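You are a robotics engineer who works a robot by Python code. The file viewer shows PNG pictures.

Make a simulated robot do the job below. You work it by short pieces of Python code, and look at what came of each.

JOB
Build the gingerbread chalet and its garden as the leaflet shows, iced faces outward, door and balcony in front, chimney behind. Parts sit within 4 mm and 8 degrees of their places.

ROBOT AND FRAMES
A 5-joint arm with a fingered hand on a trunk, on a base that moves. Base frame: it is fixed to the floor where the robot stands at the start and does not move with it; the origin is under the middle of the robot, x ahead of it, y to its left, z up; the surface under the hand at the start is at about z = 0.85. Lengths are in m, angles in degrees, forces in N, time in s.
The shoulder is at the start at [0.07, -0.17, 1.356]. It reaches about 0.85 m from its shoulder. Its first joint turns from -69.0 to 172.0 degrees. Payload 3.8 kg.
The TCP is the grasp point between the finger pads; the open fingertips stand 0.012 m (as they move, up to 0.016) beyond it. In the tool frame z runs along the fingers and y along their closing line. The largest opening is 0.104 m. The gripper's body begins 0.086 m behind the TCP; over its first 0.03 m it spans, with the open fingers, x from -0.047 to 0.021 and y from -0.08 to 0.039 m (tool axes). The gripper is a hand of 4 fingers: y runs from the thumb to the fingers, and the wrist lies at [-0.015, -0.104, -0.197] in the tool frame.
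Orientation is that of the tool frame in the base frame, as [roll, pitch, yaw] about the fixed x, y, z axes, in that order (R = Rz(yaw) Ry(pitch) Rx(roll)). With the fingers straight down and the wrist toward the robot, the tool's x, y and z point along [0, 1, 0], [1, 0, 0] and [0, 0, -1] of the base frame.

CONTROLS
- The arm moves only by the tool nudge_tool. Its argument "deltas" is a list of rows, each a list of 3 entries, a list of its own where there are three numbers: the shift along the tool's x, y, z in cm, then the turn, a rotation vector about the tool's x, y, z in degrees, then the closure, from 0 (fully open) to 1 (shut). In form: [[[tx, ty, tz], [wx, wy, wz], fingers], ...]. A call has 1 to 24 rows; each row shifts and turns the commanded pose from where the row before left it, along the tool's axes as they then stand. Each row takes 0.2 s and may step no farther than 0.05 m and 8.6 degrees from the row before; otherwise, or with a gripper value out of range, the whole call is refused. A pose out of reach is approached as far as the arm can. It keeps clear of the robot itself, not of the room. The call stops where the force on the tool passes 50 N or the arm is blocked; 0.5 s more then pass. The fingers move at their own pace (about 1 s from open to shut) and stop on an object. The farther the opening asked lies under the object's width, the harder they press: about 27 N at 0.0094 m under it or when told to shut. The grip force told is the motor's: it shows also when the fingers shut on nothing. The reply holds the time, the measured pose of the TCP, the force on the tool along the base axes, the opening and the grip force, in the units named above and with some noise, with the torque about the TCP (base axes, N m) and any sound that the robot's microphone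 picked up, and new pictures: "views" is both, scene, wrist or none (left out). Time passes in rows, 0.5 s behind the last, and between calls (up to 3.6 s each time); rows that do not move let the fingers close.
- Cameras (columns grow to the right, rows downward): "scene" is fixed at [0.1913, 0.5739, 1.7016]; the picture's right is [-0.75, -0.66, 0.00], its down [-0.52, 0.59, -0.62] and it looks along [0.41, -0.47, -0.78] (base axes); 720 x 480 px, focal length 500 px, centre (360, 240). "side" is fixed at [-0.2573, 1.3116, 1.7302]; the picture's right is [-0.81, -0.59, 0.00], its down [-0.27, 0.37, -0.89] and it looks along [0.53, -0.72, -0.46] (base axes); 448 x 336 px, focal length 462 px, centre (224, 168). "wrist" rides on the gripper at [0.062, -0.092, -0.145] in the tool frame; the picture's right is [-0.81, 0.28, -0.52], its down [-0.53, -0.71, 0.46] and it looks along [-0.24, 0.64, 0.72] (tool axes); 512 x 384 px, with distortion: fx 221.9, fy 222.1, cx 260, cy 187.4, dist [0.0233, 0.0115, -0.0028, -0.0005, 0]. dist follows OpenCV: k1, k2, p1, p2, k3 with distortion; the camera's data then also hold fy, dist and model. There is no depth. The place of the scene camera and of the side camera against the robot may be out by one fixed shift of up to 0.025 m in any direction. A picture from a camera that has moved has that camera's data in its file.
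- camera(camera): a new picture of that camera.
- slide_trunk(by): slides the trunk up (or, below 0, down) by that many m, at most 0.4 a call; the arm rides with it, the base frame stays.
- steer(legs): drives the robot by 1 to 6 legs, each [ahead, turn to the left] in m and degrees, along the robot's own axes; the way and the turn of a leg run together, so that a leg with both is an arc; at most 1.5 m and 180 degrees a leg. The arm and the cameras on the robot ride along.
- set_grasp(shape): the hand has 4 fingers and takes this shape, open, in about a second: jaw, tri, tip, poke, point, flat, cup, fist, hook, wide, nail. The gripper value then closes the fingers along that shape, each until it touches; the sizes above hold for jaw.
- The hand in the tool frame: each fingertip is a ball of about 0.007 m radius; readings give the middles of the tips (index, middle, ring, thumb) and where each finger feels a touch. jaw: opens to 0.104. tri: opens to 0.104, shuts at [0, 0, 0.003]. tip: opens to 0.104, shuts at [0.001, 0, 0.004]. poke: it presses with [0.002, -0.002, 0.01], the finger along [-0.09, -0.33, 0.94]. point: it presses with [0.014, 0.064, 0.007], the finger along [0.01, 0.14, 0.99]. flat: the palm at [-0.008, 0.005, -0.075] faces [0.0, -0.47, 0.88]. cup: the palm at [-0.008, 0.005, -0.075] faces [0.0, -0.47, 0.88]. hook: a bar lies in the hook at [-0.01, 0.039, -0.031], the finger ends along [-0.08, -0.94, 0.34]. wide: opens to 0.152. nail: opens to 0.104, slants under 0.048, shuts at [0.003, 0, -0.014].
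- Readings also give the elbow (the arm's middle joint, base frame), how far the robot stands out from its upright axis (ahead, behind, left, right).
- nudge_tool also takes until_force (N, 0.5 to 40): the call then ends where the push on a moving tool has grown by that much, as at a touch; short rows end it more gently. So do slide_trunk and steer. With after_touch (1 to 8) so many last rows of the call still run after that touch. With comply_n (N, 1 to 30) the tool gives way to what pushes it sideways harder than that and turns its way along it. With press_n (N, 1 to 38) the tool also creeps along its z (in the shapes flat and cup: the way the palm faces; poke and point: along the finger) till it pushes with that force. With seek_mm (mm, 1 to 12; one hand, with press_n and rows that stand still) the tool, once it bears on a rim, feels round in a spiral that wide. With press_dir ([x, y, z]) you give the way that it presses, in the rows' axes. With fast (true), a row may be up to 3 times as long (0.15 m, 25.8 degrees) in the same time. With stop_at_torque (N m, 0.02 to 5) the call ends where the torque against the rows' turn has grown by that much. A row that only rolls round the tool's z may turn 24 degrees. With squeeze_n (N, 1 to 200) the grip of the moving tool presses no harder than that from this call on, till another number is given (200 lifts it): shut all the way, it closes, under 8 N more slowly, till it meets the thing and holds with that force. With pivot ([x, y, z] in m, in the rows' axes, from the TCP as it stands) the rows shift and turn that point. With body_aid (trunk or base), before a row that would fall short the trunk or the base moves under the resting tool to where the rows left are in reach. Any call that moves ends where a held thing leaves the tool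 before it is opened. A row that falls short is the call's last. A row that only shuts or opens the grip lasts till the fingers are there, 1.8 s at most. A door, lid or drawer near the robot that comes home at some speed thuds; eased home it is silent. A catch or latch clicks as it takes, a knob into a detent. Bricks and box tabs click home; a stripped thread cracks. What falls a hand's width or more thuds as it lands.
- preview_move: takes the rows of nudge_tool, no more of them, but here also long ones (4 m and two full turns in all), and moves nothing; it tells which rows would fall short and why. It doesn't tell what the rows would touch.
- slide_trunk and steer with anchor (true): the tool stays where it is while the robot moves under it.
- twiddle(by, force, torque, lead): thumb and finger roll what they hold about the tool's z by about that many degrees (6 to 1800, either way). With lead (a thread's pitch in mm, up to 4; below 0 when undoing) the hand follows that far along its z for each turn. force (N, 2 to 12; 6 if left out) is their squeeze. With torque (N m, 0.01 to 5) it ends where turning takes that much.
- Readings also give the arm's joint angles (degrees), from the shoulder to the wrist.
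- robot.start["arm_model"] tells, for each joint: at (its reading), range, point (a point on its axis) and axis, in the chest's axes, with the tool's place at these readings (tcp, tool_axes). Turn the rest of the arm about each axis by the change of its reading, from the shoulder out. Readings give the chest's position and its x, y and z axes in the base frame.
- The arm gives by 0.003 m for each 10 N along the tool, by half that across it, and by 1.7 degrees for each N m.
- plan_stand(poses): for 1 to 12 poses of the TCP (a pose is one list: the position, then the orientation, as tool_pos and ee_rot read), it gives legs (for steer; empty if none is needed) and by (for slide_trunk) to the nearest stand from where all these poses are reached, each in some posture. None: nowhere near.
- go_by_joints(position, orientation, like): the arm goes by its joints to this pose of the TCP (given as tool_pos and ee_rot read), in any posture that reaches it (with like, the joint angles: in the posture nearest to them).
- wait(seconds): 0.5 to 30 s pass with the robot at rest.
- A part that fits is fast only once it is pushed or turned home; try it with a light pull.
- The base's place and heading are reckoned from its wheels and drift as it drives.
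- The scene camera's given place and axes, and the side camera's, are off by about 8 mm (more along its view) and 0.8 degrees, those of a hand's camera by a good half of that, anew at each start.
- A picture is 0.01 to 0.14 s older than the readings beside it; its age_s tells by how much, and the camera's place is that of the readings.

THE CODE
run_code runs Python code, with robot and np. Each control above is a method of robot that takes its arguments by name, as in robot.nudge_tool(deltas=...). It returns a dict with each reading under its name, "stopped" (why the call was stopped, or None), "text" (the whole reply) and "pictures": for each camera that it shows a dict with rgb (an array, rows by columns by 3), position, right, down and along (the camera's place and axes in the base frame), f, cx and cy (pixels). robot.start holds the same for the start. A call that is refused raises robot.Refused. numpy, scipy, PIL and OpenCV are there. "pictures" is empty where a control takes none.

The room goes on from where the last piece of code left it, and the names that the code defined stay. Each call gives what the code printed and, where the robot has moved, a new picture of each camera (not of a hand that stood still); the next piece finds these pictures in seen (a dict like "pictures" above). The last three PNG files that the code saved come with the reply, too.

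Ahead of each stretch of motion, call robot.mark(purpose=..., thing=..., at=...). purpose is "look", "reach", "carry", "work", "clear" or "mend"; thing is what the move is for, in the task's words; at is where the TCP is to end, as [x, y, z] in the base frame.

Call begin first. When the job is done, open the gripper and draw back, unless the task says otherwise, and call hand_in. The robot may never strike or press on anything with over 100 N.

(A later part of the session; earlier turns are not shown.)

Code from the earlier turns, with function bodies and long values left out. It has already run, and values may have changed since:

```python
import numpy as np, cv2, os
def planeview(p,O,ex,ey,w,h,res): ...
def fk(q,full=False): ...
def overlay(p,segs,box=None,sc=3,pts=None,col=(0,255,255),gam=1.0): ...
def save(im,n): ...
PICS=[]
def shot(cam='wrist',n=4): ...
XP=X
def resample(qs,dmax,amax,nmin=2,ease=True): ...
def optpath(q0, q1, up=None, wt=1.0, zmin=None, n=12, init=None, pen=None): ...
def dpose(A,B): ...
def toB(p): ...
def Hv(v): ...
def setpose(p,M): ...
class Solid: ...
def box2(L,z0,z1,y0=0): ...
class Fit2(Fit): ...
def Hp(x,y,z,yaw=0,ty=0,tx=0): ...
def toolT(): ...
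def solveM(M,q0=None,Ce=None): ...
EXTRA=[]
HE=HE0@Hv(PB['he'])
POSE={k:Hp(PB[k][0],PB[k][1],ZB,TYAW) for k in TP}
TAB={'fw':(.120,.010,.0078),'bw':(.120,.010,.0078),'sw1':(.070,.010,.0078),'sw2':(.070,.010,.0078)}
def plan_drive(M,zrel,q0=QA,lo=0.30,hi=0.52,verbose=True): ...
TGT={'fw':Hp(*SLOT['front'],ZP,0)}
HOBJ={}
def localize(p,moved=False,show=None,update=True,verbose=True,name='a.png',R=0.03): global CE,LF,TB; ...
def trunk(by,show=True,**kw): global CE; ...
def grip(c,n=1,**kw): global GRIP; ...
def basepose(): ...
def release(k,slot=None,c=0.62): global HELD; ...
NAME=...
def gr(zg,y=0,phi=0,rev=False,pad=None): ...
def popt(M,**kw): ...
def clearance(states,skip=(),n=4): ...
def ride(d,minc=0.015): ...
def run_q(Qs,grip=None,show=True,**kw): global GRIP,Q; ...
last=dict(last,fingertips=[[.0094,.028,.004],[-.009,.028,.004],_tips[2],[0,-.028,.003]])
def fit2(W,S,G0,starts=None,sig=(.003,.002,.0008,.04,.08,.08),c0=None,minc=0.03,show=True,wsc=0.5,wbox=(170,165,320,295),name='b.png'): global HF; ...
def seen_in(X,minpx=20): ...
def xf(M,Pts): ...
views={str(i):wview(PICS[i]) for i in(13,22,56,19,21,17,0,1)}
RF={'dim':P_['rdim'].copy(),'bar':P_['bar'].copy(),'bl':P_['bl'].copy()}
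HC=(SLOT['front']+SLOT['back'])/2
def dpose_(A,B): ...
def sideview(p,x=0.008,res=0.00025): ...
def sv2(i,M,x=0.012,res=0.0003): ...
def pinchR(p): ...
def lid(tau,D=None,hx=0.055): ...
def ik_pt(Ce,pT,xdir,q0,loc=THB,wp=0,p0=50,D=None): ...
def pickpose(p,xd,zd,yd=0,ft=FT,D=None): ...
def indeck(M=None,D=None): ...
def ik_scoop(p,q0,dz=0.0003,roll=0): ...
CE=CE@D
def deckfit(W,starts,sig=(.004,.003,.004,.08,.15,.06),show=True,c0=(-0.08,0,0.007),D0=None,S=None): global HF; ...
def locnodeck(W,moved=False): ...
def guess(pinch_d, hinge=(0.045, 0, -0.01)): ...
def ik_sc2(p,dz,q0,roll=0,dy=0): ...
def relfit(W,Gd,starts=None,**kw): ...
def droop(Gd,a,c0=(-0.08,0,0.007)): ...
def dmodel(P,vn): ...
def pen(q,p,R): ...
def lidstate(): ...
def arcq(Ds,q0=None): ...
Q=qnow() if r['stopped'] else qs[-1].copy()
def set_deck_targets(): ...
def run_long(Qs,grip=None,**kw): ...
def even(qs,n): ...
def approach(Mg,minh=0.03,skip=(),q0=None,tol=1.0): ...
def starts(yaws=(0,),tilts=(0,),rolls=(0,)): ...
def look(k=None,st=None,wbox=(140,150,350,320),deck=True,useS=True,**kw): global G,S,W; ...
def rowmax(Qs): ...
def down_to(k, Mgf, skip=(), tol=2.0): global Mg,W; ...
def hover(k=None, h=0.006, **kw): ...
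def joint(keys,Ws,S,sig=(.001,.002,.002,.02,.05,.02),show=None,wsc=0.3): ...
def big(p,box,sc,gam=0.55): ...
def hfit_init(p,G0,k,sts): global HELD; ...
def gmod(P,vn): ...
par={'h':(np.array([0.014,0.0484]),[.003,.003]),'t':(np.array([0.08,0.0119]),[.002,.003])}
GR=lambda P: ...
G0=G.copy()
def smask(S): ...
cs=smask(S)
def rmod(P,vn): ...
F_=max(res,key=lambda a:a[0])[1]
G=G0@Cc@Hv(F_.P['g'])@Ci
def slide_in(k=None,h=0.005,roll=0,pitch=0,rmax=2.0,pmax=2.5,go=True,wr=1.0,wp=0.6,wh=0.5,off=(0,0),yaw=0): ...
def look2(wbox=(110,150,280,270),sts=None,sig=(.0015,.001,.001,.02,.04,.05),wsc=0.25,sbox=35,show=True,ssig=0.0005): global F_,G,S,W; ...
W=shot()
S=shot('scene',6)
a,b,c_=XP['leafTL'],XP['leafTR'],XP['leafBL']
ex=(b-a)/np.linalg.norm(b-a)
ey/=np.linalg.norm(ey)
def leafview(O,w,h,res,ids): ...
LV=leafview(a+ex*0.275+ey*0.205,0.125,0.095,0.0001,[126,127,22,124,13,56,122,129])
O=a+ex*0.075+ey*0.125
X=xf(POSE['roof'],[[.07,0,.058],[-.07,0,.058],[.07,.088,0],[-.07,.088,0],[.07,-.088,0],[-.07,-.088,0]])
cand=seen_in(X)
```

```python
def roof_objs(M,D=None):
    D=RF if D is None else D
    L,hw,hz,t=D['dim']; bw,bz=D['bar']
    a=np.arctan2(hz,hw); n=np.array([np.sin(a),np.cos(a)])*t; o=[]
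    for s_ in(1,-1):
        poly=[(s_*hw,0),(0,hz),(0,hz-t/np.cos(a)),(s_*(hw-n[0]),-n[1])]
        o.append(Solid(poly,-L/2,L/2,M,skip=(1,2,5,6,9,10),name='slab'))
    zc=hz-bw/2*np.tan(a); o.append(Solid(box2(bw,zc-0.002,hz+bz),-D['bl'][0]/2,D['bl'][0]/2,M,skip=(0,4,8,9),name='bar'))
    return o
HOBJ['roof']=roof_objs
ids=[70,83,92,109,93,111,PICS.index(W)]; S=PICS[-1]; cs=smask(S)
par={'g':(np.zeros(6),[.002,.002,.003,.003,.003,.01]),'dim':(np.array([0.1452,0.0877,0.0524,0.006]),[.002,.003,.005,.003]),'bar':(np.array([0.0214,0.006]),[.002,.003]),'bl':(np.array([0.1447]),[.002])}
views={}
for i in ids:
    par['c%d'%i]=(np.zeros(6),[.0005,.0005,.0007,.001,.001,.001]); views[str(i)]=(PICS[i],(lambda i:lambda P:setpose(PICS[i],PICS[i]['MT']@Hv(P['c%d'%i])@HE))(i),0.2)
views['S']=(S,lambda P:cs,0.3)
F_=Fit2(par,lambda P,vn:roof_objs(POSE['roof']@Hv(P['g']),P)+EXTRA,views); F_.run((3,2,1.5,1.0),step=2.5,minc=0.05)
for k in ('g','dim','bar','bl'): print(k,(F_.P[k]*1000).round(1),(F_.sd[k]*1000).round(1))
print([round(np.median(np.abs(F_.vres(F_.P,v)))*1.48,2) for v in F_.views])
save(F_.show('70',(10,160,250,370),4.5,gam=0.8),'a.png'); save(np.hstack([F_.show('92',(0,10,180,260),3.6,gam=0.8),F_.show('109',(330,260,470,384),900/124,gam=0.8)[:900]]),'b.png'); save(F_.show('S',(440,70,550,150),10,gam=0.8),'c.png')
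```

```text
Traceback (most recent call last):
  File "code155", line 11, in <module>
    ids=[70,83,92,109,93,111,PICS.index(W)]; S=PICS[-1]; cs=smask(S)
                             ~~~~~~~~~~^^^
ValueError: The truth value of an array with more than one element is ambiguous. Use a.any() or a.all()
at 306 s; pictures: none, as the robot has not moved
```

```python
ids=[70,83,92,109,93,111,len(PICS)-2]; S=PICS[-1]; cs=smask(S)
par={'g':(np.zeros(6),[.002,.002,.003,.003,.003,.01]),'dim':(np.array([0.1452,0.0877,0.0524,0.006]),[.002,.003,.005,.003]),'bar':(np.array([0.0214,0.006]),[.002,.003]),'bl':(np.array([0.1447]),[.002])}
views={}
for i in ids:
    par['c%d'%i]=(np.zeros(6),[.0005,.0005,.0007,.001,.001,.001]); views[str(i)]=(PICS[i],(lambda i:lambda P:setpose(PICS[i],PICS[i]['MT']@Hv(P['c%d'%i])@HE))(i),0.2)
views['S']=(S,lambda P:cs,0.3)
F_=Fit2(par,lambda P,vn:roof_objs(POSE['roof']@Hv(P['g']),P)+EXTRA,views); F_.run((3,2,1.5,1.0),step=2.5,minc=0.05)
for k in ('g','dim','bar','bl'): print(k,(F_.P[k]*1000).round(1),(F_.sd[k]*1000).round(1))
print([round(np.median(np.abs(F_.vres(F_.P,v)))*1.48,2) for v in F_.views])
save(F_.show('70',(10,160,250,370),4.5,gam=0.8),'a.png'); save(np.hstack([F_.show('92',(0,10,180,260),3.6,gam=0.8)[:896],F_.show('109',(330,260,470,384),7.3,gam=0.8)[:896]]),'b.png'); save(F_.show('S',(440,70,550,150),10,gam=0.8),'c.png')
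```

```text
g [-0.6 -0.1  7.4 -1.9 -3.1 -2.7] [0.1 0.1 0.1 0.7 0.8 0.6]
dim [143.9  82.5  41.4   6. ] [0.1 0.1 0.2 3. ]
bar [21.4 10. ] [0.1 0.1]
bl [143.4] [0.1]
[np.float64(0.08), np.float64(0.18), np.float64(0.11), np.float64(0.15), np.float64(0.12), np.float64(0.18), np.float64(0.12), np.float64(0.32)]
at 306 s; pictures: a.png, b.png, c.png
```

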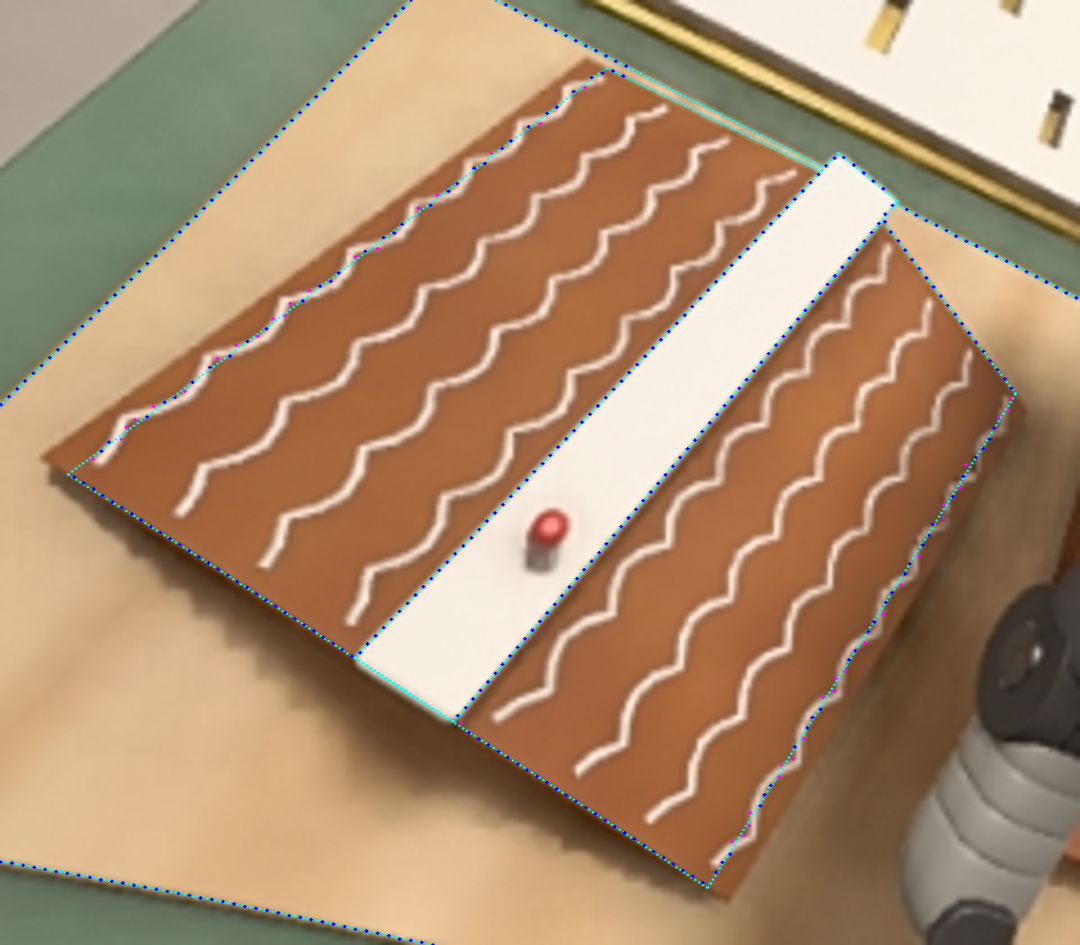

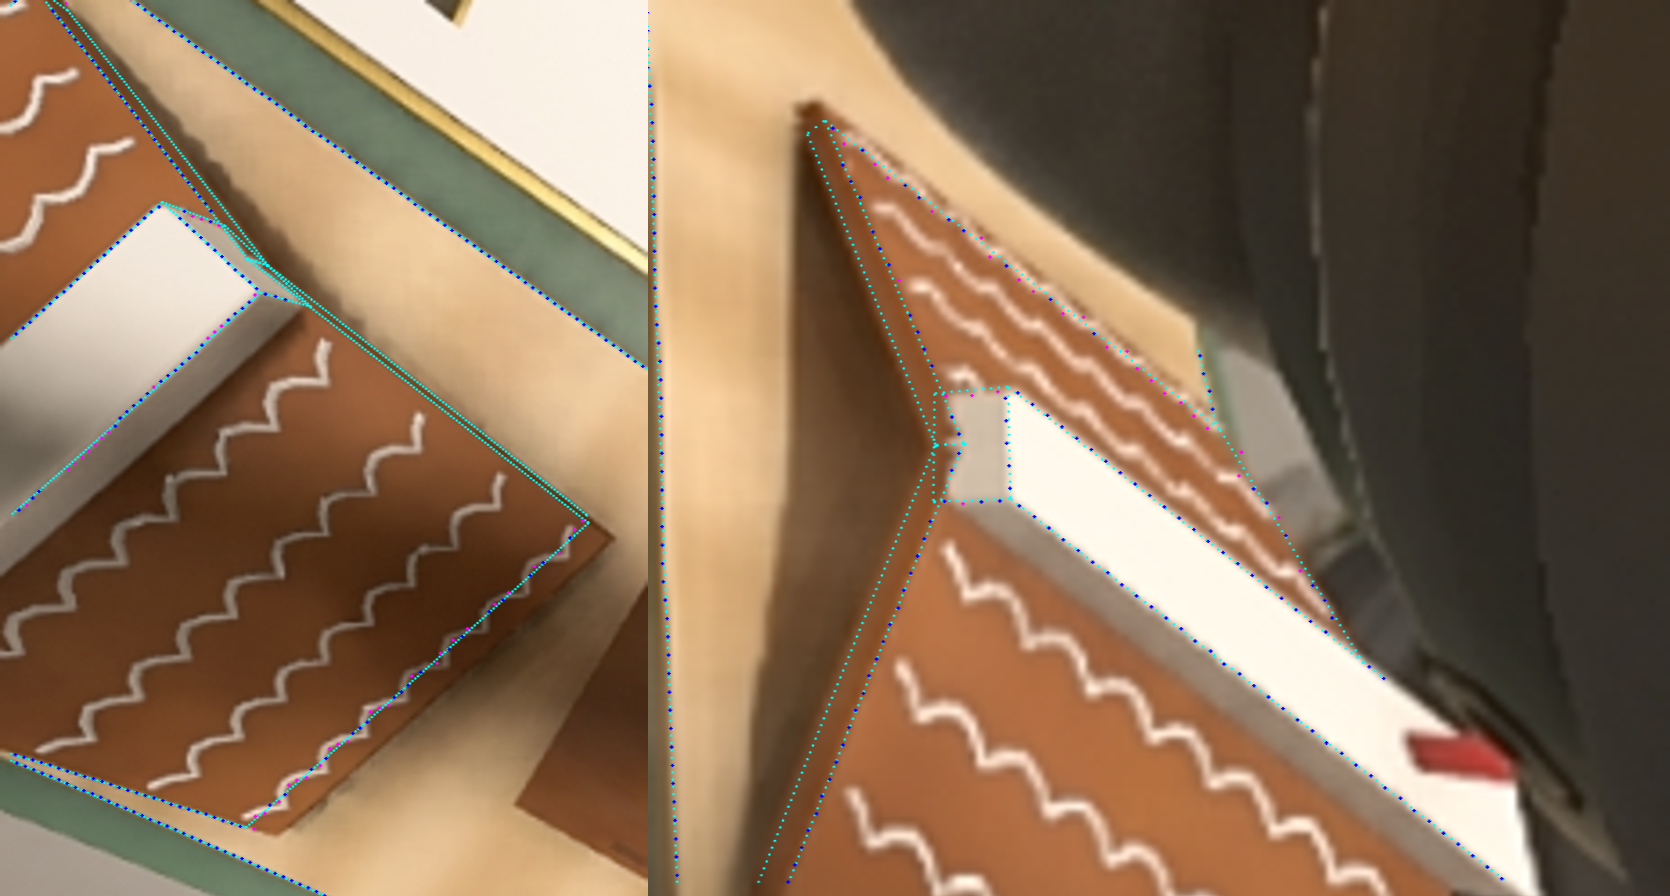

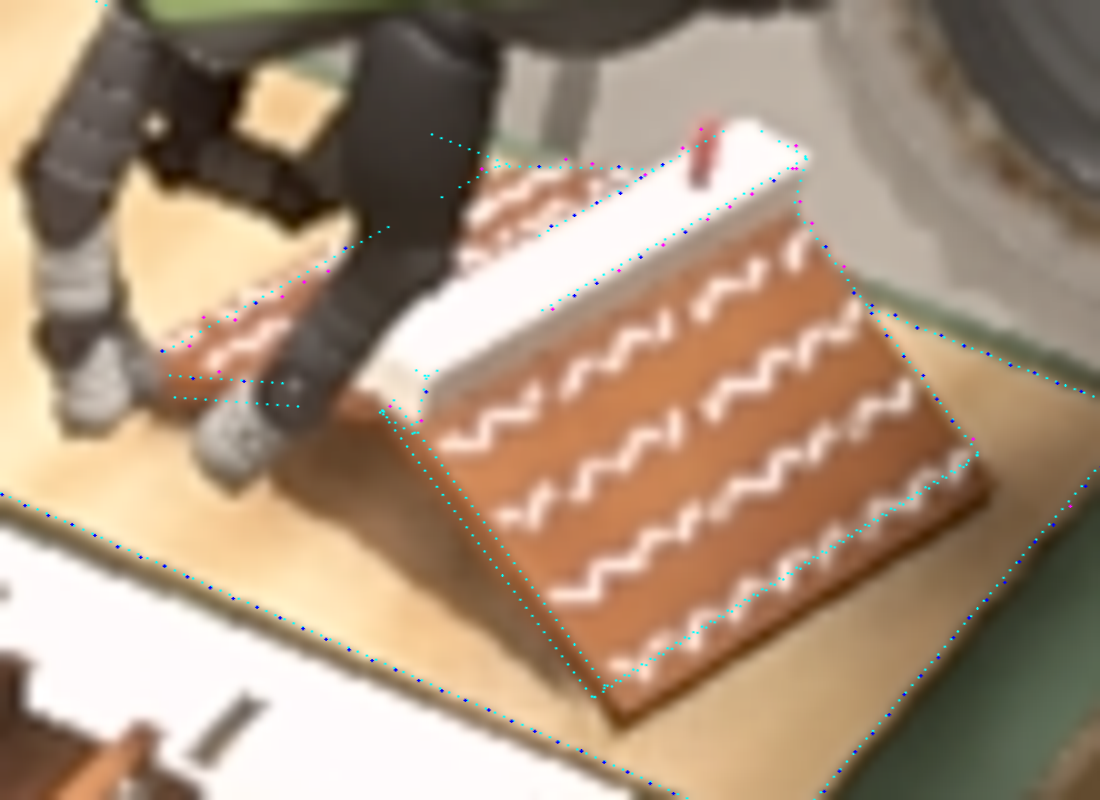

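```python
R0_=POSE['roof']@Hv(F_.P['g']); R0_=Hp(R0_[0,3],R0_[1,3],0.8659,np.arctan2(R0_[1,0],R0_[0,0]))
par.update(g=(np.zeros(6),[.001,.001,.002,.002,.002,.005]),dim=(np.array([0.144,0.091,0.0455,0.008]),[.001,.002,.002,.001]),bar=(np.array([0.0214,0.010]),[.001,.002]),bl=(np.array([0.1436]),[.001]))
F_=Fit2(par,lambda P,vn:roof_objs(R0_@Hv(P['g']),P)+EXTRA,views); F_.run((1.5,1.0,1.0),step=2.5,minc=0.05)
for k in ('g','dim','bar','bl'): print(k,(F_.P[k]*1000).round(1),(F_.sd[k]*1000).round(1))
RF={k:F_.P[k].copy() for k in ('dim','bar','bl')}; R1=R0_@Hv(F_.P['g']); POSE['roof']=Hp(*R1[:3,3],np.arctan2(R1[1,0],R1[0,0])); save(F_.show('70',(10,160,250,370),4,gam=0.8),'a.png')
ZBAR=RF['dim'][2]+RF['bar'][1]; print(POSE['roof'].round(4),ZBAR)
al=np.arctan2(RF['dim'][2],RF['dim'][1]); Dk=POSE['deck']
TGT['roof']=Hp(HC[0]-0.0004,HC[1]+0.0004,0.9956-RF['dim'][2]+RF['dim'][3]/np.cos(al),-0.008); print(TGT['roof'][:3,3])
GRF=lambda P,phi=0,x=0:P@Hp(x,0,0,np.pi/2)@gr(ZBAR-0.003,0,phi)
for phi in (-8,0,8):
    print('phi',phi); popt(GRF(POSE['roof'],phi),zlo=-0.55,zhi=-0.25); print(' place'); popt(GRF(TGT['roof'],phi),zlo=-0.5,zhi=-0.1)
```

```text
bl [143.6] [0.1]
[[-0.2667  0.9638  0.      0.596 ]
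 [-0.9638 -0.2667  0.     -0.5145]
 [ 0.      0.      1.      0.8661]
 [ 0.      0.      0.      1.    ]] 0.05530024977814199
[ 0.6622 -0.1799  0.9595]
phi -8
 yrel -0.527
  x -0.418 z -0.296 marg 3 drive 0.554 [142. 144.  75. -93. -62.]
  x -0.410 z -0.346 marg 2 drive 0.547 [147. 145.  73. -87. -65.]
  x -0.409 z -0.353 marg 2 drive 0.545 [148. 145.  73. -86. -66.]
  x 0.341 z -0.548 marg 25 drive -0.205 [  2.  36.  74. -90.  95.]
  x 0.365 z -0.520 marg 21 drive -0.228 [  6.  36.  76. -94.  92.]
  x 0.372 z -0.509 marg 19 drive -0.236 [  7.  37.  76. -96.  92.]
  x 0.389 z -0.482 marg 15 drive -0.253 [  10.   37.   78. -100.   90.]
  x 0.402 z -0.457 marg 12 drive -0.265 [  12.   38.   79. -103.   88.]
  x 0.416 z -0.422 marg 7 drive -0.280 [  16.   39.   81. -108.   85.]
  x 0.422 z -0.402 marg 5 drive -0.286 [  18.   40.   82. -110.   84.]
 place
 yrel -0.577
  x -0.249 z -0.406 marg 4 drive 0.724 [ 133.  139.   28. -111. -145.]
  x -0.243 z -0.425 marg 8 drive 0.718 [ 133.  139.   25. -107. -146.]
  x -0.239 z -0.436 marg 8 drive 0.714 [ 133.  139.   23. -105. -146.]
  x -0.231 z -0.454 marg 7 drive 0.706 [ 134.  140.   19. -101. -147.]
  x -0.214 z -0.482 marg 7 drive 0.689 [ 134.  140.   12.  -95. -147.]
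  x 0.292 z -0.496 marg 15 drive 0.183 [-51.  76.  82.   3.  70.]
  x 0.335 z -0.463 marg 14 drive 0.140 [-52.  85.  84.   1.  78.]
  x 0.338 z -0.461 marg 14 drive 0.137 [-52.  85.  84.   1.  79.]
  x 0.357 z -0.446 marg 14 drive 0.118 [-52.  89.  84.   1.  82.]
  x 0.368 z -0.438 marg 13 drive 0.107 [-53.  91.  84.   1.  84.]
  x 0.389 z -0.422 marg 13 drive 0.086 [-53.  95.  84.   1.  88.]
  x 0.420 z -0.397 marg 13 drive 0.055 [-53. 101.  82.   2.  94.]
  x 0.431 z -0.389 marg 12 drive 0.044 [-54. 103.  82.   3.  97.]
  x 0.452 z -0.371 marg 12 drive 0.023 [-54. 107.  80.   5. 101.]
  x 0.464 z -0.361 marg 12 drive 0.011 [-54. 109.  79.   6. 103.]
  x 0.488 z -0.341 marg 11 drive -0.013 [-55. 113.  77.   8. 107.]
  x 0.499 z -0.331 marg 11 drive -0.024 [-55. 115.  75.   9. 109.]
  x 0.522 z -0.309 marg 11 drive -0.048 [-55. 119.  72.  12. 113.]
  x 0.558 z -0.270 marg 10 drive -0.083 [-56. 125.  65.  19. 118.]
  x 0.561 z -0.265 marg 10 drive -0.087 [-56. 125.  64.  19. 119.]
  x 0.574 z -0.249 marg 10 drive -0.099 [-56. 127.  62.  22. 121.]
  x 0.598 z -0.212 marg 9 drive -0.123 [-57. 131.  55.  29. 125.]
  x 0.599 z -0.210 marg 9 drive -0.124 [-57. 131.  54.  29. 125.]
  x 0.622 z -0.156 marg 8 drive -0.147 [-58. 135.  44.  39. 129.]
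phi 0
 yrel -0.527
  x -0.369 z -0.310 marg 5 drive 0.505 [ 148.  142.   82. -100.  -60.]
  x -0.360 z -0.355 marg 4 drive 0.497 [153. 143.  80. -94. -63.]
  x -0.353 z -0.382 marg 4 drive 0.489 [156. 143.  79. -91. -65.]
  x -0.329 z -0.436 marg 3 drive 0.465 [162. 144.  78. -84. -69.]
  x -0.320 z -0.452 marg 3 drive 0.457 [164. 144.  78. -82. -71.]
  x -0.311 z -0.466 marg 3 drive 0.447 [167. 144.  77. -81. -72.]
  x 0.365 z -0.539 marg 29 drive -0.229 [  0.  36.  78. -86. 100.]
  x 0.388 z -0.513 marg 25 drive -0.252 [  4.  37.  79. -90.  98.]
  x 0.391 z -0.510 marg 25 drive -0.255 [  5.  37.  79. -90.  98.]
  x 0.416 z -0.473 marg 19 drive -0.280 [  9.  37.  80. -96.  95.]
  x 0.429 z -0.450 marg 16 drive -0.292 [ 12.  38.  81. -99.  93.]
  x 0.443 z -0.417 marg 12 drive -0.307 [  16.   39.   83. -103.   90.]
  x 0.450 z -0.399 marg 10 drive -0.314 [  18.   39.   84. -105.   89.]
 place
 yrel -0.577
  x -0.243 z -0.381 marg 4 drive 0.718 [ 126.  136.   19. -111. -138.]
  x -0.243 z -0.381 marg 4 drive 0.718 [ 126.  136.   19. -111. -138.]
  x -0.231 z -0.412 marg 10 drive 0.705 [ 126.  137.   12. -104. -139.]
  x -0.220 z -0.430 marg 6 drive 0.695 [ 126.  137.    8. -100. -139.]
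  x -0.212 z -0.442 marg 3 drive 0.686 [ 126.  137.    5.  -97. -139.]
  x -0.183 z -0.482 marg 3 drive 0.657 [-54.  43.   5.  87.  41.]
  x 0.263 z -0.500 marg 13 drive 0.212 [-53.  76.  75.  16.  74.]
  x 0.299 z -0.477 marg 13 drive 0.175 [-53.  81.  77.  14.  79.]
  x 0.316 z -0.466 marg 13 drive 0.159 [-53.  84.  78.  14.  82.]
  x 0.336 z -0.451 marg 13 drive 0.139 [-53.  87.  78.  13.  85.]
  x 0.339 z -0.449 marg 13 drive 0.135 [-53.  87.  78.  13.  86.]
  x 0.348 z -0.443 marg 13 drive 0.126 [-53.  89.  78.  13.  87.]
  x 0.363 z -0.431 marg 13 drive 0.112 [-53.  91.  78.  13.  90.]
  x 0.397 z -0.404 marg 13 drive 0.078 [-53.  97.  78.  14.  95.]
  x 0.420 z -0.385 marg 13 drive 0.055 [-53. 101.  77.  15.  99.]
  x 0.444 z -0.362 marg 13 drive 0.030 [-53. 105.  75.  16. 103.]
  x 0.468 z -0.339 marg 14 drive 0.007 [-52. 109.  73.  18. 107.]
  x 0.480 z -0.326 marg 14 drive -0.006 [-52. 111.  72.  20. 109.]
  x 0.492 z -0.313 marg 14 drive -0.018 [-52. 113.  70.  21. 111.]
  x 0.516 z -0.284 marg 14 drive -0.042 [-52. 117.  67.  25. 115.]
  x 0.528 z -0.268 marg 14 drive -0.053 [-52. 119.  65.  27. 117.]
  x 0.559 z -0.217 marg 14 drive -0.084 [-52. 124.  58.  34. 123.]
  x 0.562 z -0.212 marg 14 drive -0.087 [-52. 125.  57.  35. 123.]
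  x 0.563 z -0.210 marg 14 drive -0.088 [-52. 125.  57.  35. 123.]
  x 0.563 z -0.209 marg 14 drive -0.089 [-52. 125.  56.  35. 123.]
  x 0.580 z -0.170 marg 14 drive -0.105 [-52. 128.  50.  41. 127.]
  x 0.589 z -0.139 marg 14 drive -0.114 [-52. 130.  46.  46. 129.]
phi 8
 yrel -0.527
  x -0.319 z -0.324 marg 7 drive 0.455 [ 155.  140.   87. -106.  -59.]
  x -0.312 z -0.355 marg 6 drive 0.448 [ 158.  141.   86. -102.  -61.]
  x -0.301 z -0.388 marg 6 drive 0.438 [162. 141.  85. -98. -64.]
  x -0.287 z -0.422 marg 4 drive 0.423 [166. 142.  84. -94. -66.]
  x 0.092 z -0.539 marg 3 drive 0.045 [-63.  58. 106. -62. 155.]
  x 0.365 z -0.539 marg 35 drive -0.229 [ -5.  38.  83. -80. 108.]
  x 0.388 z -0.520 marg 32 drive -0.251 [ -1.  38.  83. -83. 106.]
  x 0.399 z -0.510 marg 30 drive -0.262 [  1.  38.  83. -85. 105.]
  x 0.414 z -0.493 marg 28 drive -0.278 [  3.  38.  83. -87. 103.]
  x 0.438 z -0.461 marg 23 drive -0.302 [  8.  38.  84. -92. 100.]
  x 0.447 z -0.447 marg 22 drive -0.311 [ 10.  38.  84. -93.  99.]
  x 0.463 z -0.417 marg 18 drive -0.326 [ 14.  39.  85. -97.  96.]
  x 0.469 z -0.403 marg 16 drive -0.333 [ 16.  39.  85. -99.  95.]
  x 0.489 z -0.334 marg 8 drive -0.353 [  23.   40.   88. -107.   90.]
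  x 0.492 z -0.319 marg 6 drive -0.356 [  25.   41.   88. -109.   89.]
 place
 yrel -0.577
  x -0.219 z -0.371 marg 6 drive 0.694 [ 120.  133.    8. -109. -131.]
  x -0.187 z -0.428 marg 3 drive 0.662 [-60.  47.   5.  96.  49.]
  x -0.164 z -0.461 marg 6 drive 0.639 [-60.  47.  13.  88.  49.]
  x -0.156 z -0.470 marg 6 drive 0.631 [-60.  47.  16.  85.  50.]
  x -0.128 z -0.495 marg 6 drive 0.603 [-60.  48.  22.  78.  50.]
  x 0.241 z -0.492 marg 11 drive 0.234 [-55.  76.  69.  29.  79.]
  x 0.264 z -0.480 marg 12 drive 0.211 [-54.  78.  70.  28.  81.]
  x 0.288 z -0.466 marg 12 drive 0.187 [-54.  82.  71.  27.  85.]
  x 0.312 z -0.451 marg 12 drive 0.163 [-54.  85.  72.  26.  88.]
  x 0.317 z -0.448 marg 13 drive 0.158 [-53.  85.  72.  26.  88.]
  x 0.326 z -0.441 marg 13 drive 0.149 [-53.  87.  72.  26.  90.]
  x 0.340 z -0.431 marg 13 drive 0.135 [-53.  89.  72.  25.  92.]
  x 0.368 z -0.410 marg 14 drive 0.107 [-52.  93.  72.  26.  96.]
  x 0.390 z -0.391 marg 14 drive 0.085 [-52.  96.  72.  26.  99.]
  x 0.392 z -0.389 marg 14 drive 0.083 [-52.  96.  72.  26. 100.]
  x 0.419 z -0.364 marg 15 drive 0.055 [-51. 101.  71.  27. 104.]
  x 0.446 z -0.336 marg 15 drive 0.029 [-51. 105.  69.  29. 108.]
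  x 0.457 z -0.323 marg 15 drive 0.018 [-51. 107.  68.  30. 110.]
  x 0.477 z -0.298 marg 16 drive -0.002 [-50. 110.  66.  32. 113.]
  x 0.494 z -0.274 marg 16 drive -0.019 [-50. 113.  64.  35. 116.]
  x 0.495 z -0.272 marg 16 drive -0.021 [-50. 113.  63.  35. 116.]
  x 0.515 z -0.240 marg 17 drive -0.040 [-49. 117.  60.  39. 120.]
  x 0.537 z -0.194 marg 18 drive -0.062 [-48. 121.  55.  44. 124.]
  x 0.539 z -0.188 marg 18 drive -0.064 [-48. 121.  54.  45. 125.]
  x 0.550 z -0.154 marg 18 drive -0.075 [-48. 124.  49.  50. 127.]
at 306 s; pictures: a.png
```

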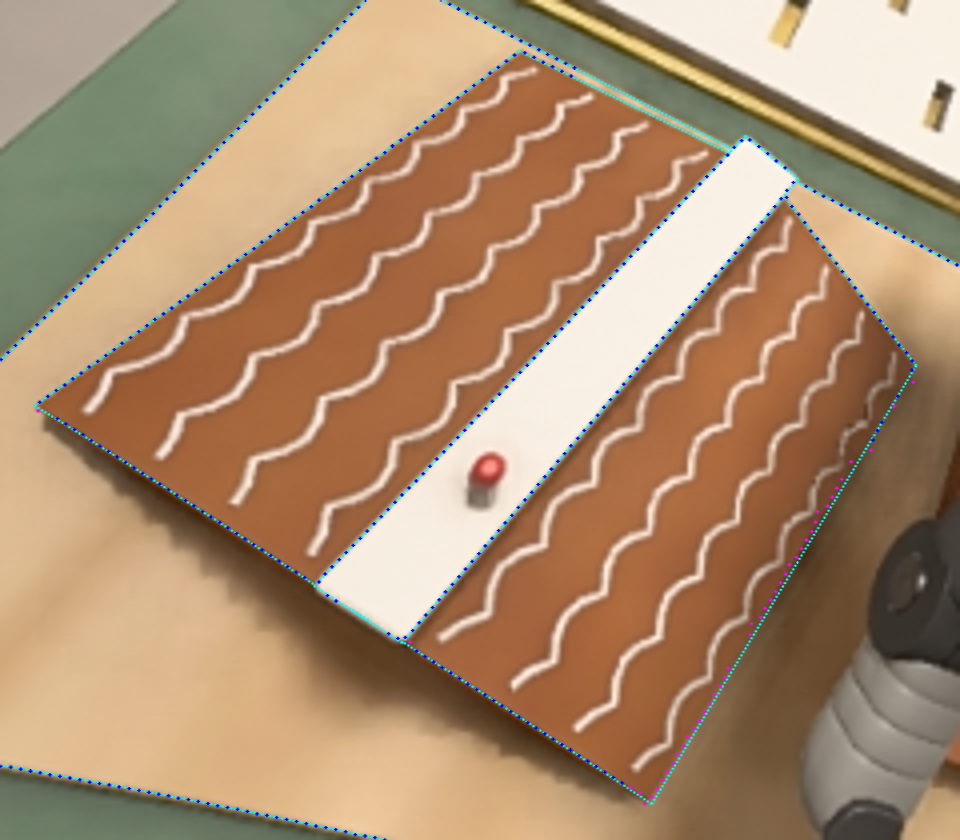

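```python
GR=lambda P:GRF(P,0); Mg=GR(POSE['roof']); d,qg=plan_drive(Mg,-0.435,q0=np.array([14,38,82,-101,91.]),lo=0.38,hi=0.47)
robot.mark(purpose='reach',thing=NAME['roof'],at=toB(Mg[:3,3]))
def goto(qg,grip=None,wt=0.2,dmax=0.035,amax=6,minc=0.015,up=None,skip=()):
    qs=optpath(Q,qg,up=up,wt=wt,zmin=min(fk(Q)[0][2],fk(qg)[0][2])-0.002,n=8 if np.abs(qg-Q).max()<60 else 12) if np.abs(qg-Q).max()>8 else [Q,qg]
    Qs=resample(qs,dmax,amax)
    if len(Qs)>25: Qs=even(qs,24); assert rowmax(Qs)[1]<8.55
    assert clearance([(x,CE) for x in Qs],skip)>minc
    run_q(Qs,grip)
goto(qg,0.55); W=ride(d); save(LF.show('W',None,2.2),'a.png'); print(dpose(toolT(),Mg),solveM(Mg))
```

```text
drive -0.300 q [  14.   38.   82. -101.   92.] zrel -0.435 xrel 0.436 yrel -0.527
clear: [('g1', 0.039, 5), ('rail', 0.07, 4), ('g2', 0.084, 6), ('deck', 0.09, 5)]
arm 6 rows; joints-cmd [ 0.3 -0.  -0.3  0.1 -0.2] F [0.9, -0.3, 0.7] gap 0.0461 
clear: [('g1', 0.044, 0), ('g2', 0.069, 0), ('rail', 0.071, 0), ('deck', 0.09, 0)]
drove [-0.307  0.001] -0.4  
coarse [456.6151  -0.0015   0.006    0.0075] of 703
loc d [-0.7  6.9  0.5 -0.9 -0.9  4.9] sd [0.1 0.1 0.1 0.6 0.6 0.3] n 927 res 0.20 inl 0.92 | vs plan [ 0.27  9.06 -0.43 -0.07  0.11  0.42] tcp [ 0.599  -0.5172  1.0452]
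base [ 0.051 -0.928  1.481 87.282]
[  -1.88    2.35 -126.86    0.07   -0.1     0.01] (array([  14.6725,   38.3896,   82.8324, -102.0183,   91.2082]), np.float64(-0.13543037135587388))
at 310 s; pictures: scene, wrist, side, a.png
```

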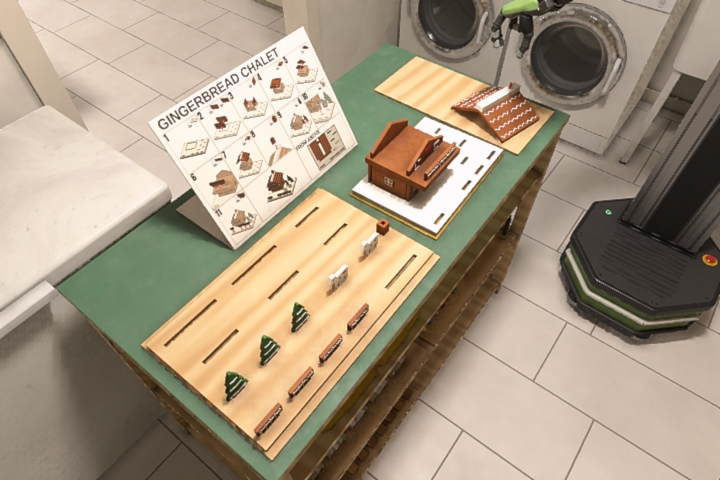

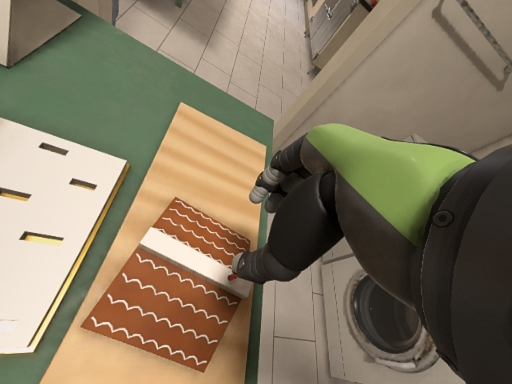

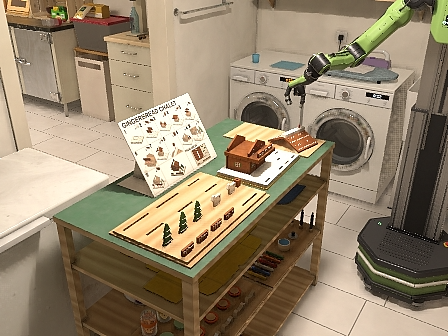

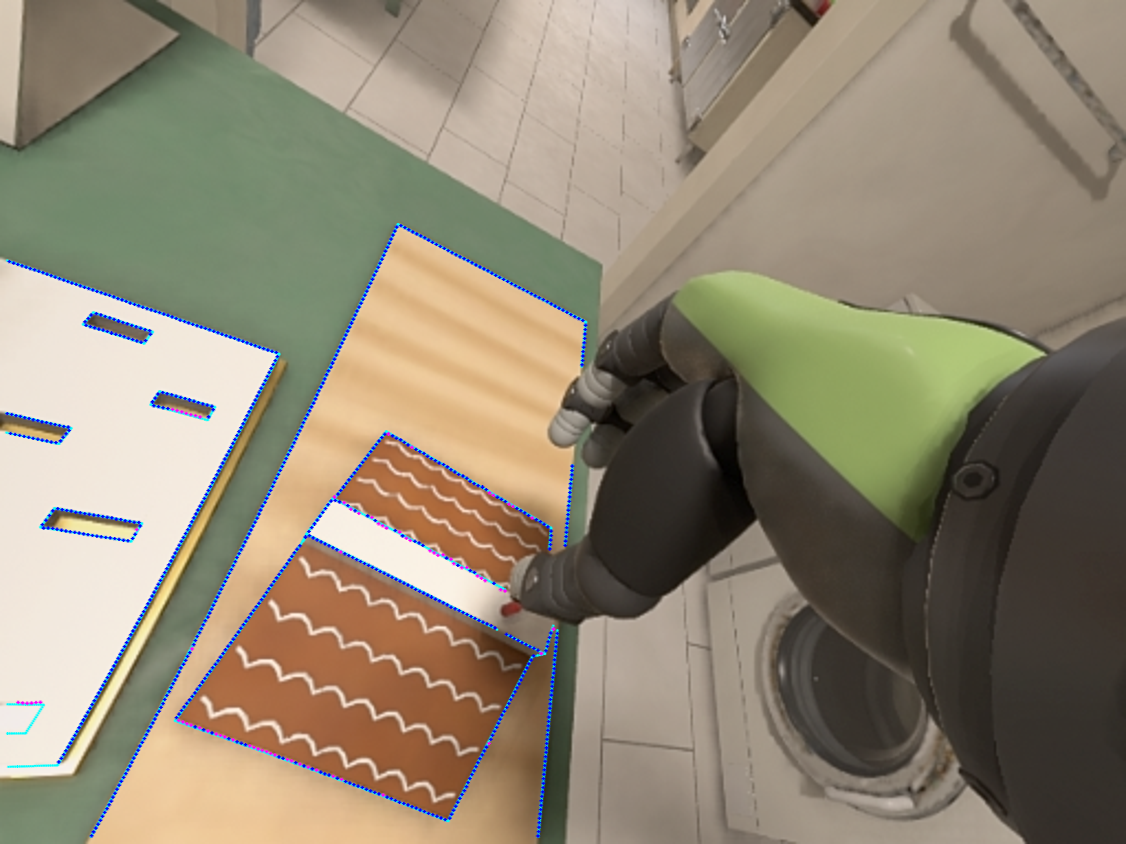

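```python
GRF=lambda P,phi=0,x=0:P@Hp(x,0,0,np.pi/2)@gr(ZBAR-0.004,0,phi); GR=lambda P:GRF(P,0); Wroof2=W
approach(GR(POSE['roof']),skip=('roof',)); down_to('roof',GR); Wroof3=W
TAB['roof']=(0.1,0.0,0.1)
G=np.linalg.inv(toolT())@POSE['roof']; grip(1.0,squeeze_n=11); HELD='roof'; G0=G.copy()
robot.mark(purpose='carry',thing=NAME['roof'],at=toB((TGT['roof']@np.linalg.inv(G))[:3,3]))
trunk(0.09); print(last.get('touch'),last['grip_force'])
W=shot(); localize(W); G=fit2(W,None,G0,starts=starts((-6,-3,0,3,6),(0,),(-3,0,3)),sig=(.002,.003,.001,.06,.04,.15),wbox=(60,110,380,384)); print(dpose(toolT()@G0,toolT()@G))
```

```text
off [  -1.88    2.35 -127.86    0.07   -0.1     0.01]
target q [  15.   38.   83. -102.   91.] zrel -0.426 dz -0.1364 rows 3
clear: [('table', 0.164, 0), ('g1', 0.254, 0), ('deck', 0.267, 0), ('g2', 0.272, 2)]
arm 3 rows; joints-cmd [ 0.   0.   0.1 -0.1 -0.1] F [0.9, -0.4, 0.4] gap 0.0461 
roof moved [-2.5 -0.1 -1.2  2.6 -0.7 -0.7] sd [0.1 0.1 0.2 1.5 1.7 1. ] n 327 res 0.30
to grasp [   0.4     2.5  -137.63   -0.08   -0.13   -0.04]
Traceback (most recent call last):
  File "code159", line 2, in <module>
    approach(GR(POSE['roof']),skip=('roof',)); down_to('roof',GR); Wroof3=W
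                                               ~~~~~~~^^^^^^^^^^^
  File "code134", line 7, in down_to
    assert np.abs(e[:2]).max()<tol and np.abs(e[3:]).max()<1.5
           ^^^^^^^^^^^^^^^^^^^^^^^^^^^^^^^^^^^^^^^^^^^^^^^^^^^
AssertionError
at 311 s; pictures: scene, wrist, side
```

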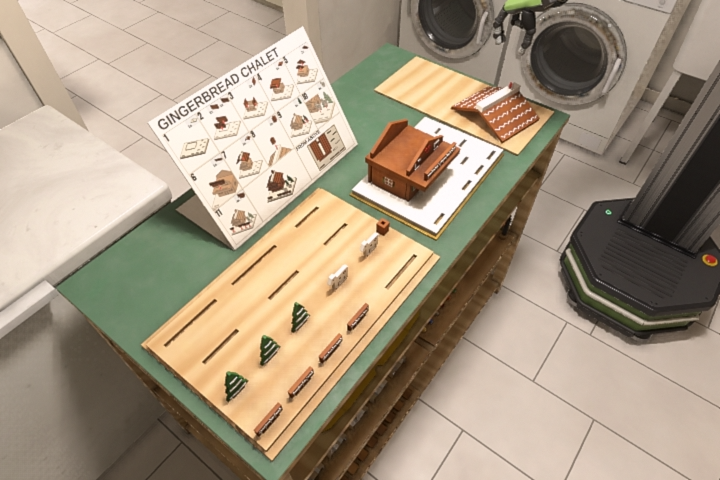

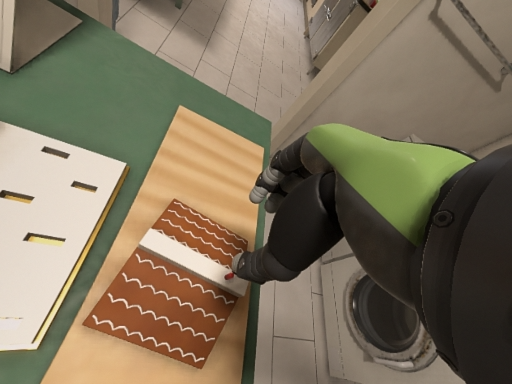

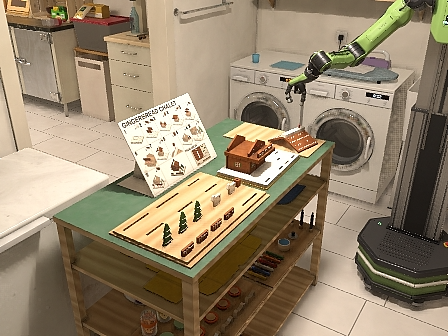

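```python
down_to('roof',GR,tol=3.5); Wroof3=W
TAB['roof']=(0.1,0.0,0.1)
G=np.linalg.inv(toolT())@POSE['roof']; grip(1.0,squeeze_n=11); HELD='roof'; G0=G.copy()
robot.mark(purpose='carry',thing=NAME['roof'],at=toB((TGT['roof']@np.linalg.inv(G))[:3,3]))
trunk(0.09); print(last.get('touch'),last['grip_force'])
W=shot(); W['MT']=toolT(); G=fit2(W,None,G0,starts=starts((-6,-3,0,3,6),(0,),(-3,0,3)),sig=(.002,.003,.001,.06,.04,.15),wbox=(60,110,380,384)); print(dpose(toolT()@G0,toolT()@G)); localize(W)
```

```text
roof moved [-2.5 -0.1 -1.2  2.6 -0.6 -0.7] sd [0.1 0.1 0.2 1.5 1.7 1. ] n 328 res 0.31
to grasp [   0.4     2.49 -137.62   -0.07   -0.13   -0.04]
clear: [('table', 0.035, 5), ('g1', 0.183, 5), ('deck', 0.19, 5), ('rail', 0.192, 5)]
trunk -0.1376 F [-0.3, 0.0, 0.0] M [0.01, -0.03, -0.01] gap 0.0461 up left 0.143  
roof moved [ 0.7  0.2 -0.9  2.2 -4.2  1.4] sd [0.  0.  0.1 1.  1.1 0.7] n 391 res 0.25
at grasp [ 0.37  1.97 -0.93 -0.34 -0.19  0.04]
grip 1.0 gap 0.0179 Fg 10.6 F [0.05, 0.04, 0.08] M [-0.02, 0.06, 0.0] touch [[0.0094, 0.0107, 0.0037], [-0.0086, 0.0101, 0.004], None, [-0.0001, -0.0112, 0.0033]]  
trunk 0.0900 F [0.4, 0.1, -1.6] M [0.0, 0.01, 0.03] gap 0.0178 up left 0.053  
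[[0.0093, 0.0106, 0.0036], [-0.0088, 0.0107, 0.0042], None, [-0.0002, -0.011, 0.0027]] 10.6
held d [ -0.4   1.8   0.9 -43.9   3.8   8. ] sd [0.  0.1 0.1 1.2 1.3 0.6] ['W n536 res0.24']
[-0.35  0.65  0.98  0.88  2.37  0.44]
loc d [-0.6 -0.2 -0.2  0.6 -1.1 -1.3] sd [0.1 0.1 0.3 0.8 1.  0.4] n 559 res 0.15 inl 0.97 | vs plan [-0.4  -3.2  -0.78  0.05  0.07 -0.07] tcp [ 0.5968 -0.5181  1.0054]
at 317 s; pictures: scene, wrist, side, b.png
```

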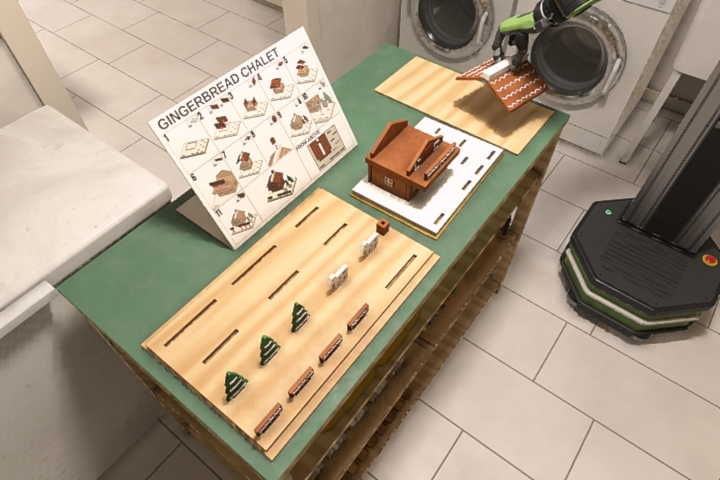

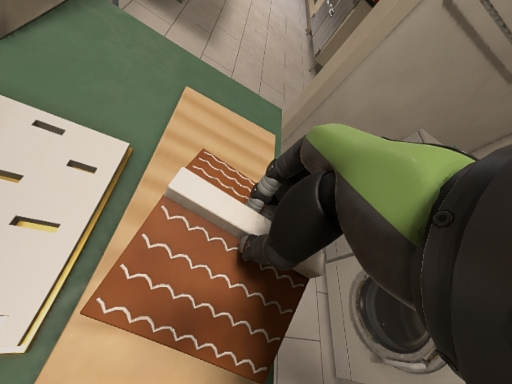

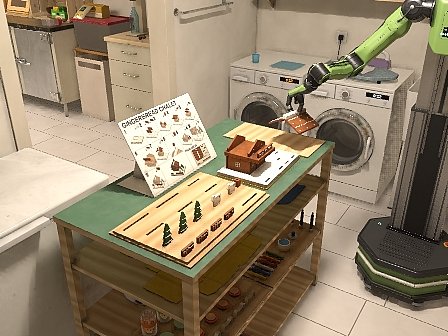

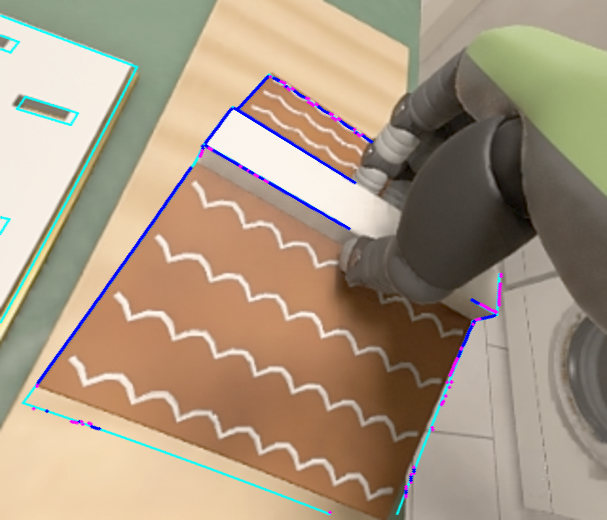

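```python
print(last['clock'],HELD,last['finger_gap'],last['grip_force'],RF,basepose(),Q)
G=G0.copy()
look2(wbox=(60,110,380,384),sts=starts((-2,0,2),(0,),(-4,-2,0,2,4)),sig=(.002,.003,.001,.06,.04,.1),sbox=50); print(dpose(toolT()@G0,toolT()@G))
Sd=shot('side',8); save(np.hstack([overlay(S,[],(440,30,560,130),8,gam=0.55),overlay(Sd,[],(262,92,334,152),800/60,gam=0.55)[:800]]),'a.png')
```

```text
316.5 roof 0.0178 10.6 {'dim': array([0.1438, 0.0907, 0.045 , 0.008 ]), 'bar': array([0.0214, 0.0103]), 'bl': array([0.1436])} [ 0.051 -0.931  1.432 87.196] [  14.6   38.3   82.8 -102.    91.2]
loc d [-0.  -0.  -0.2  0.6 -1.2 -0.1] sd [0.1 0.1 0.3 0.8 1.  0.4] n 559 res 0.14 inl 0.97 | vs plan [-0.02 -0.   -0.01  0.   -0.   -0.  ] tcp [ 0.5967 -0.5181  1.0054]
held d [ -0.4   2.1   0.3 -16.6   1.2   3.4] sd [0.  0.1 0.1 0.9 1.1 0.6] score [421.  91.]
tab bottom vs slot mm (across,along,up) [ -62.17 -336.49   -6.04] rot deg [  -0.69    0.57 -104.85]
[1.27 0.14 0.3  0.32 0.9  0.19]
at 317 s; pictures: b.png, a.png
```

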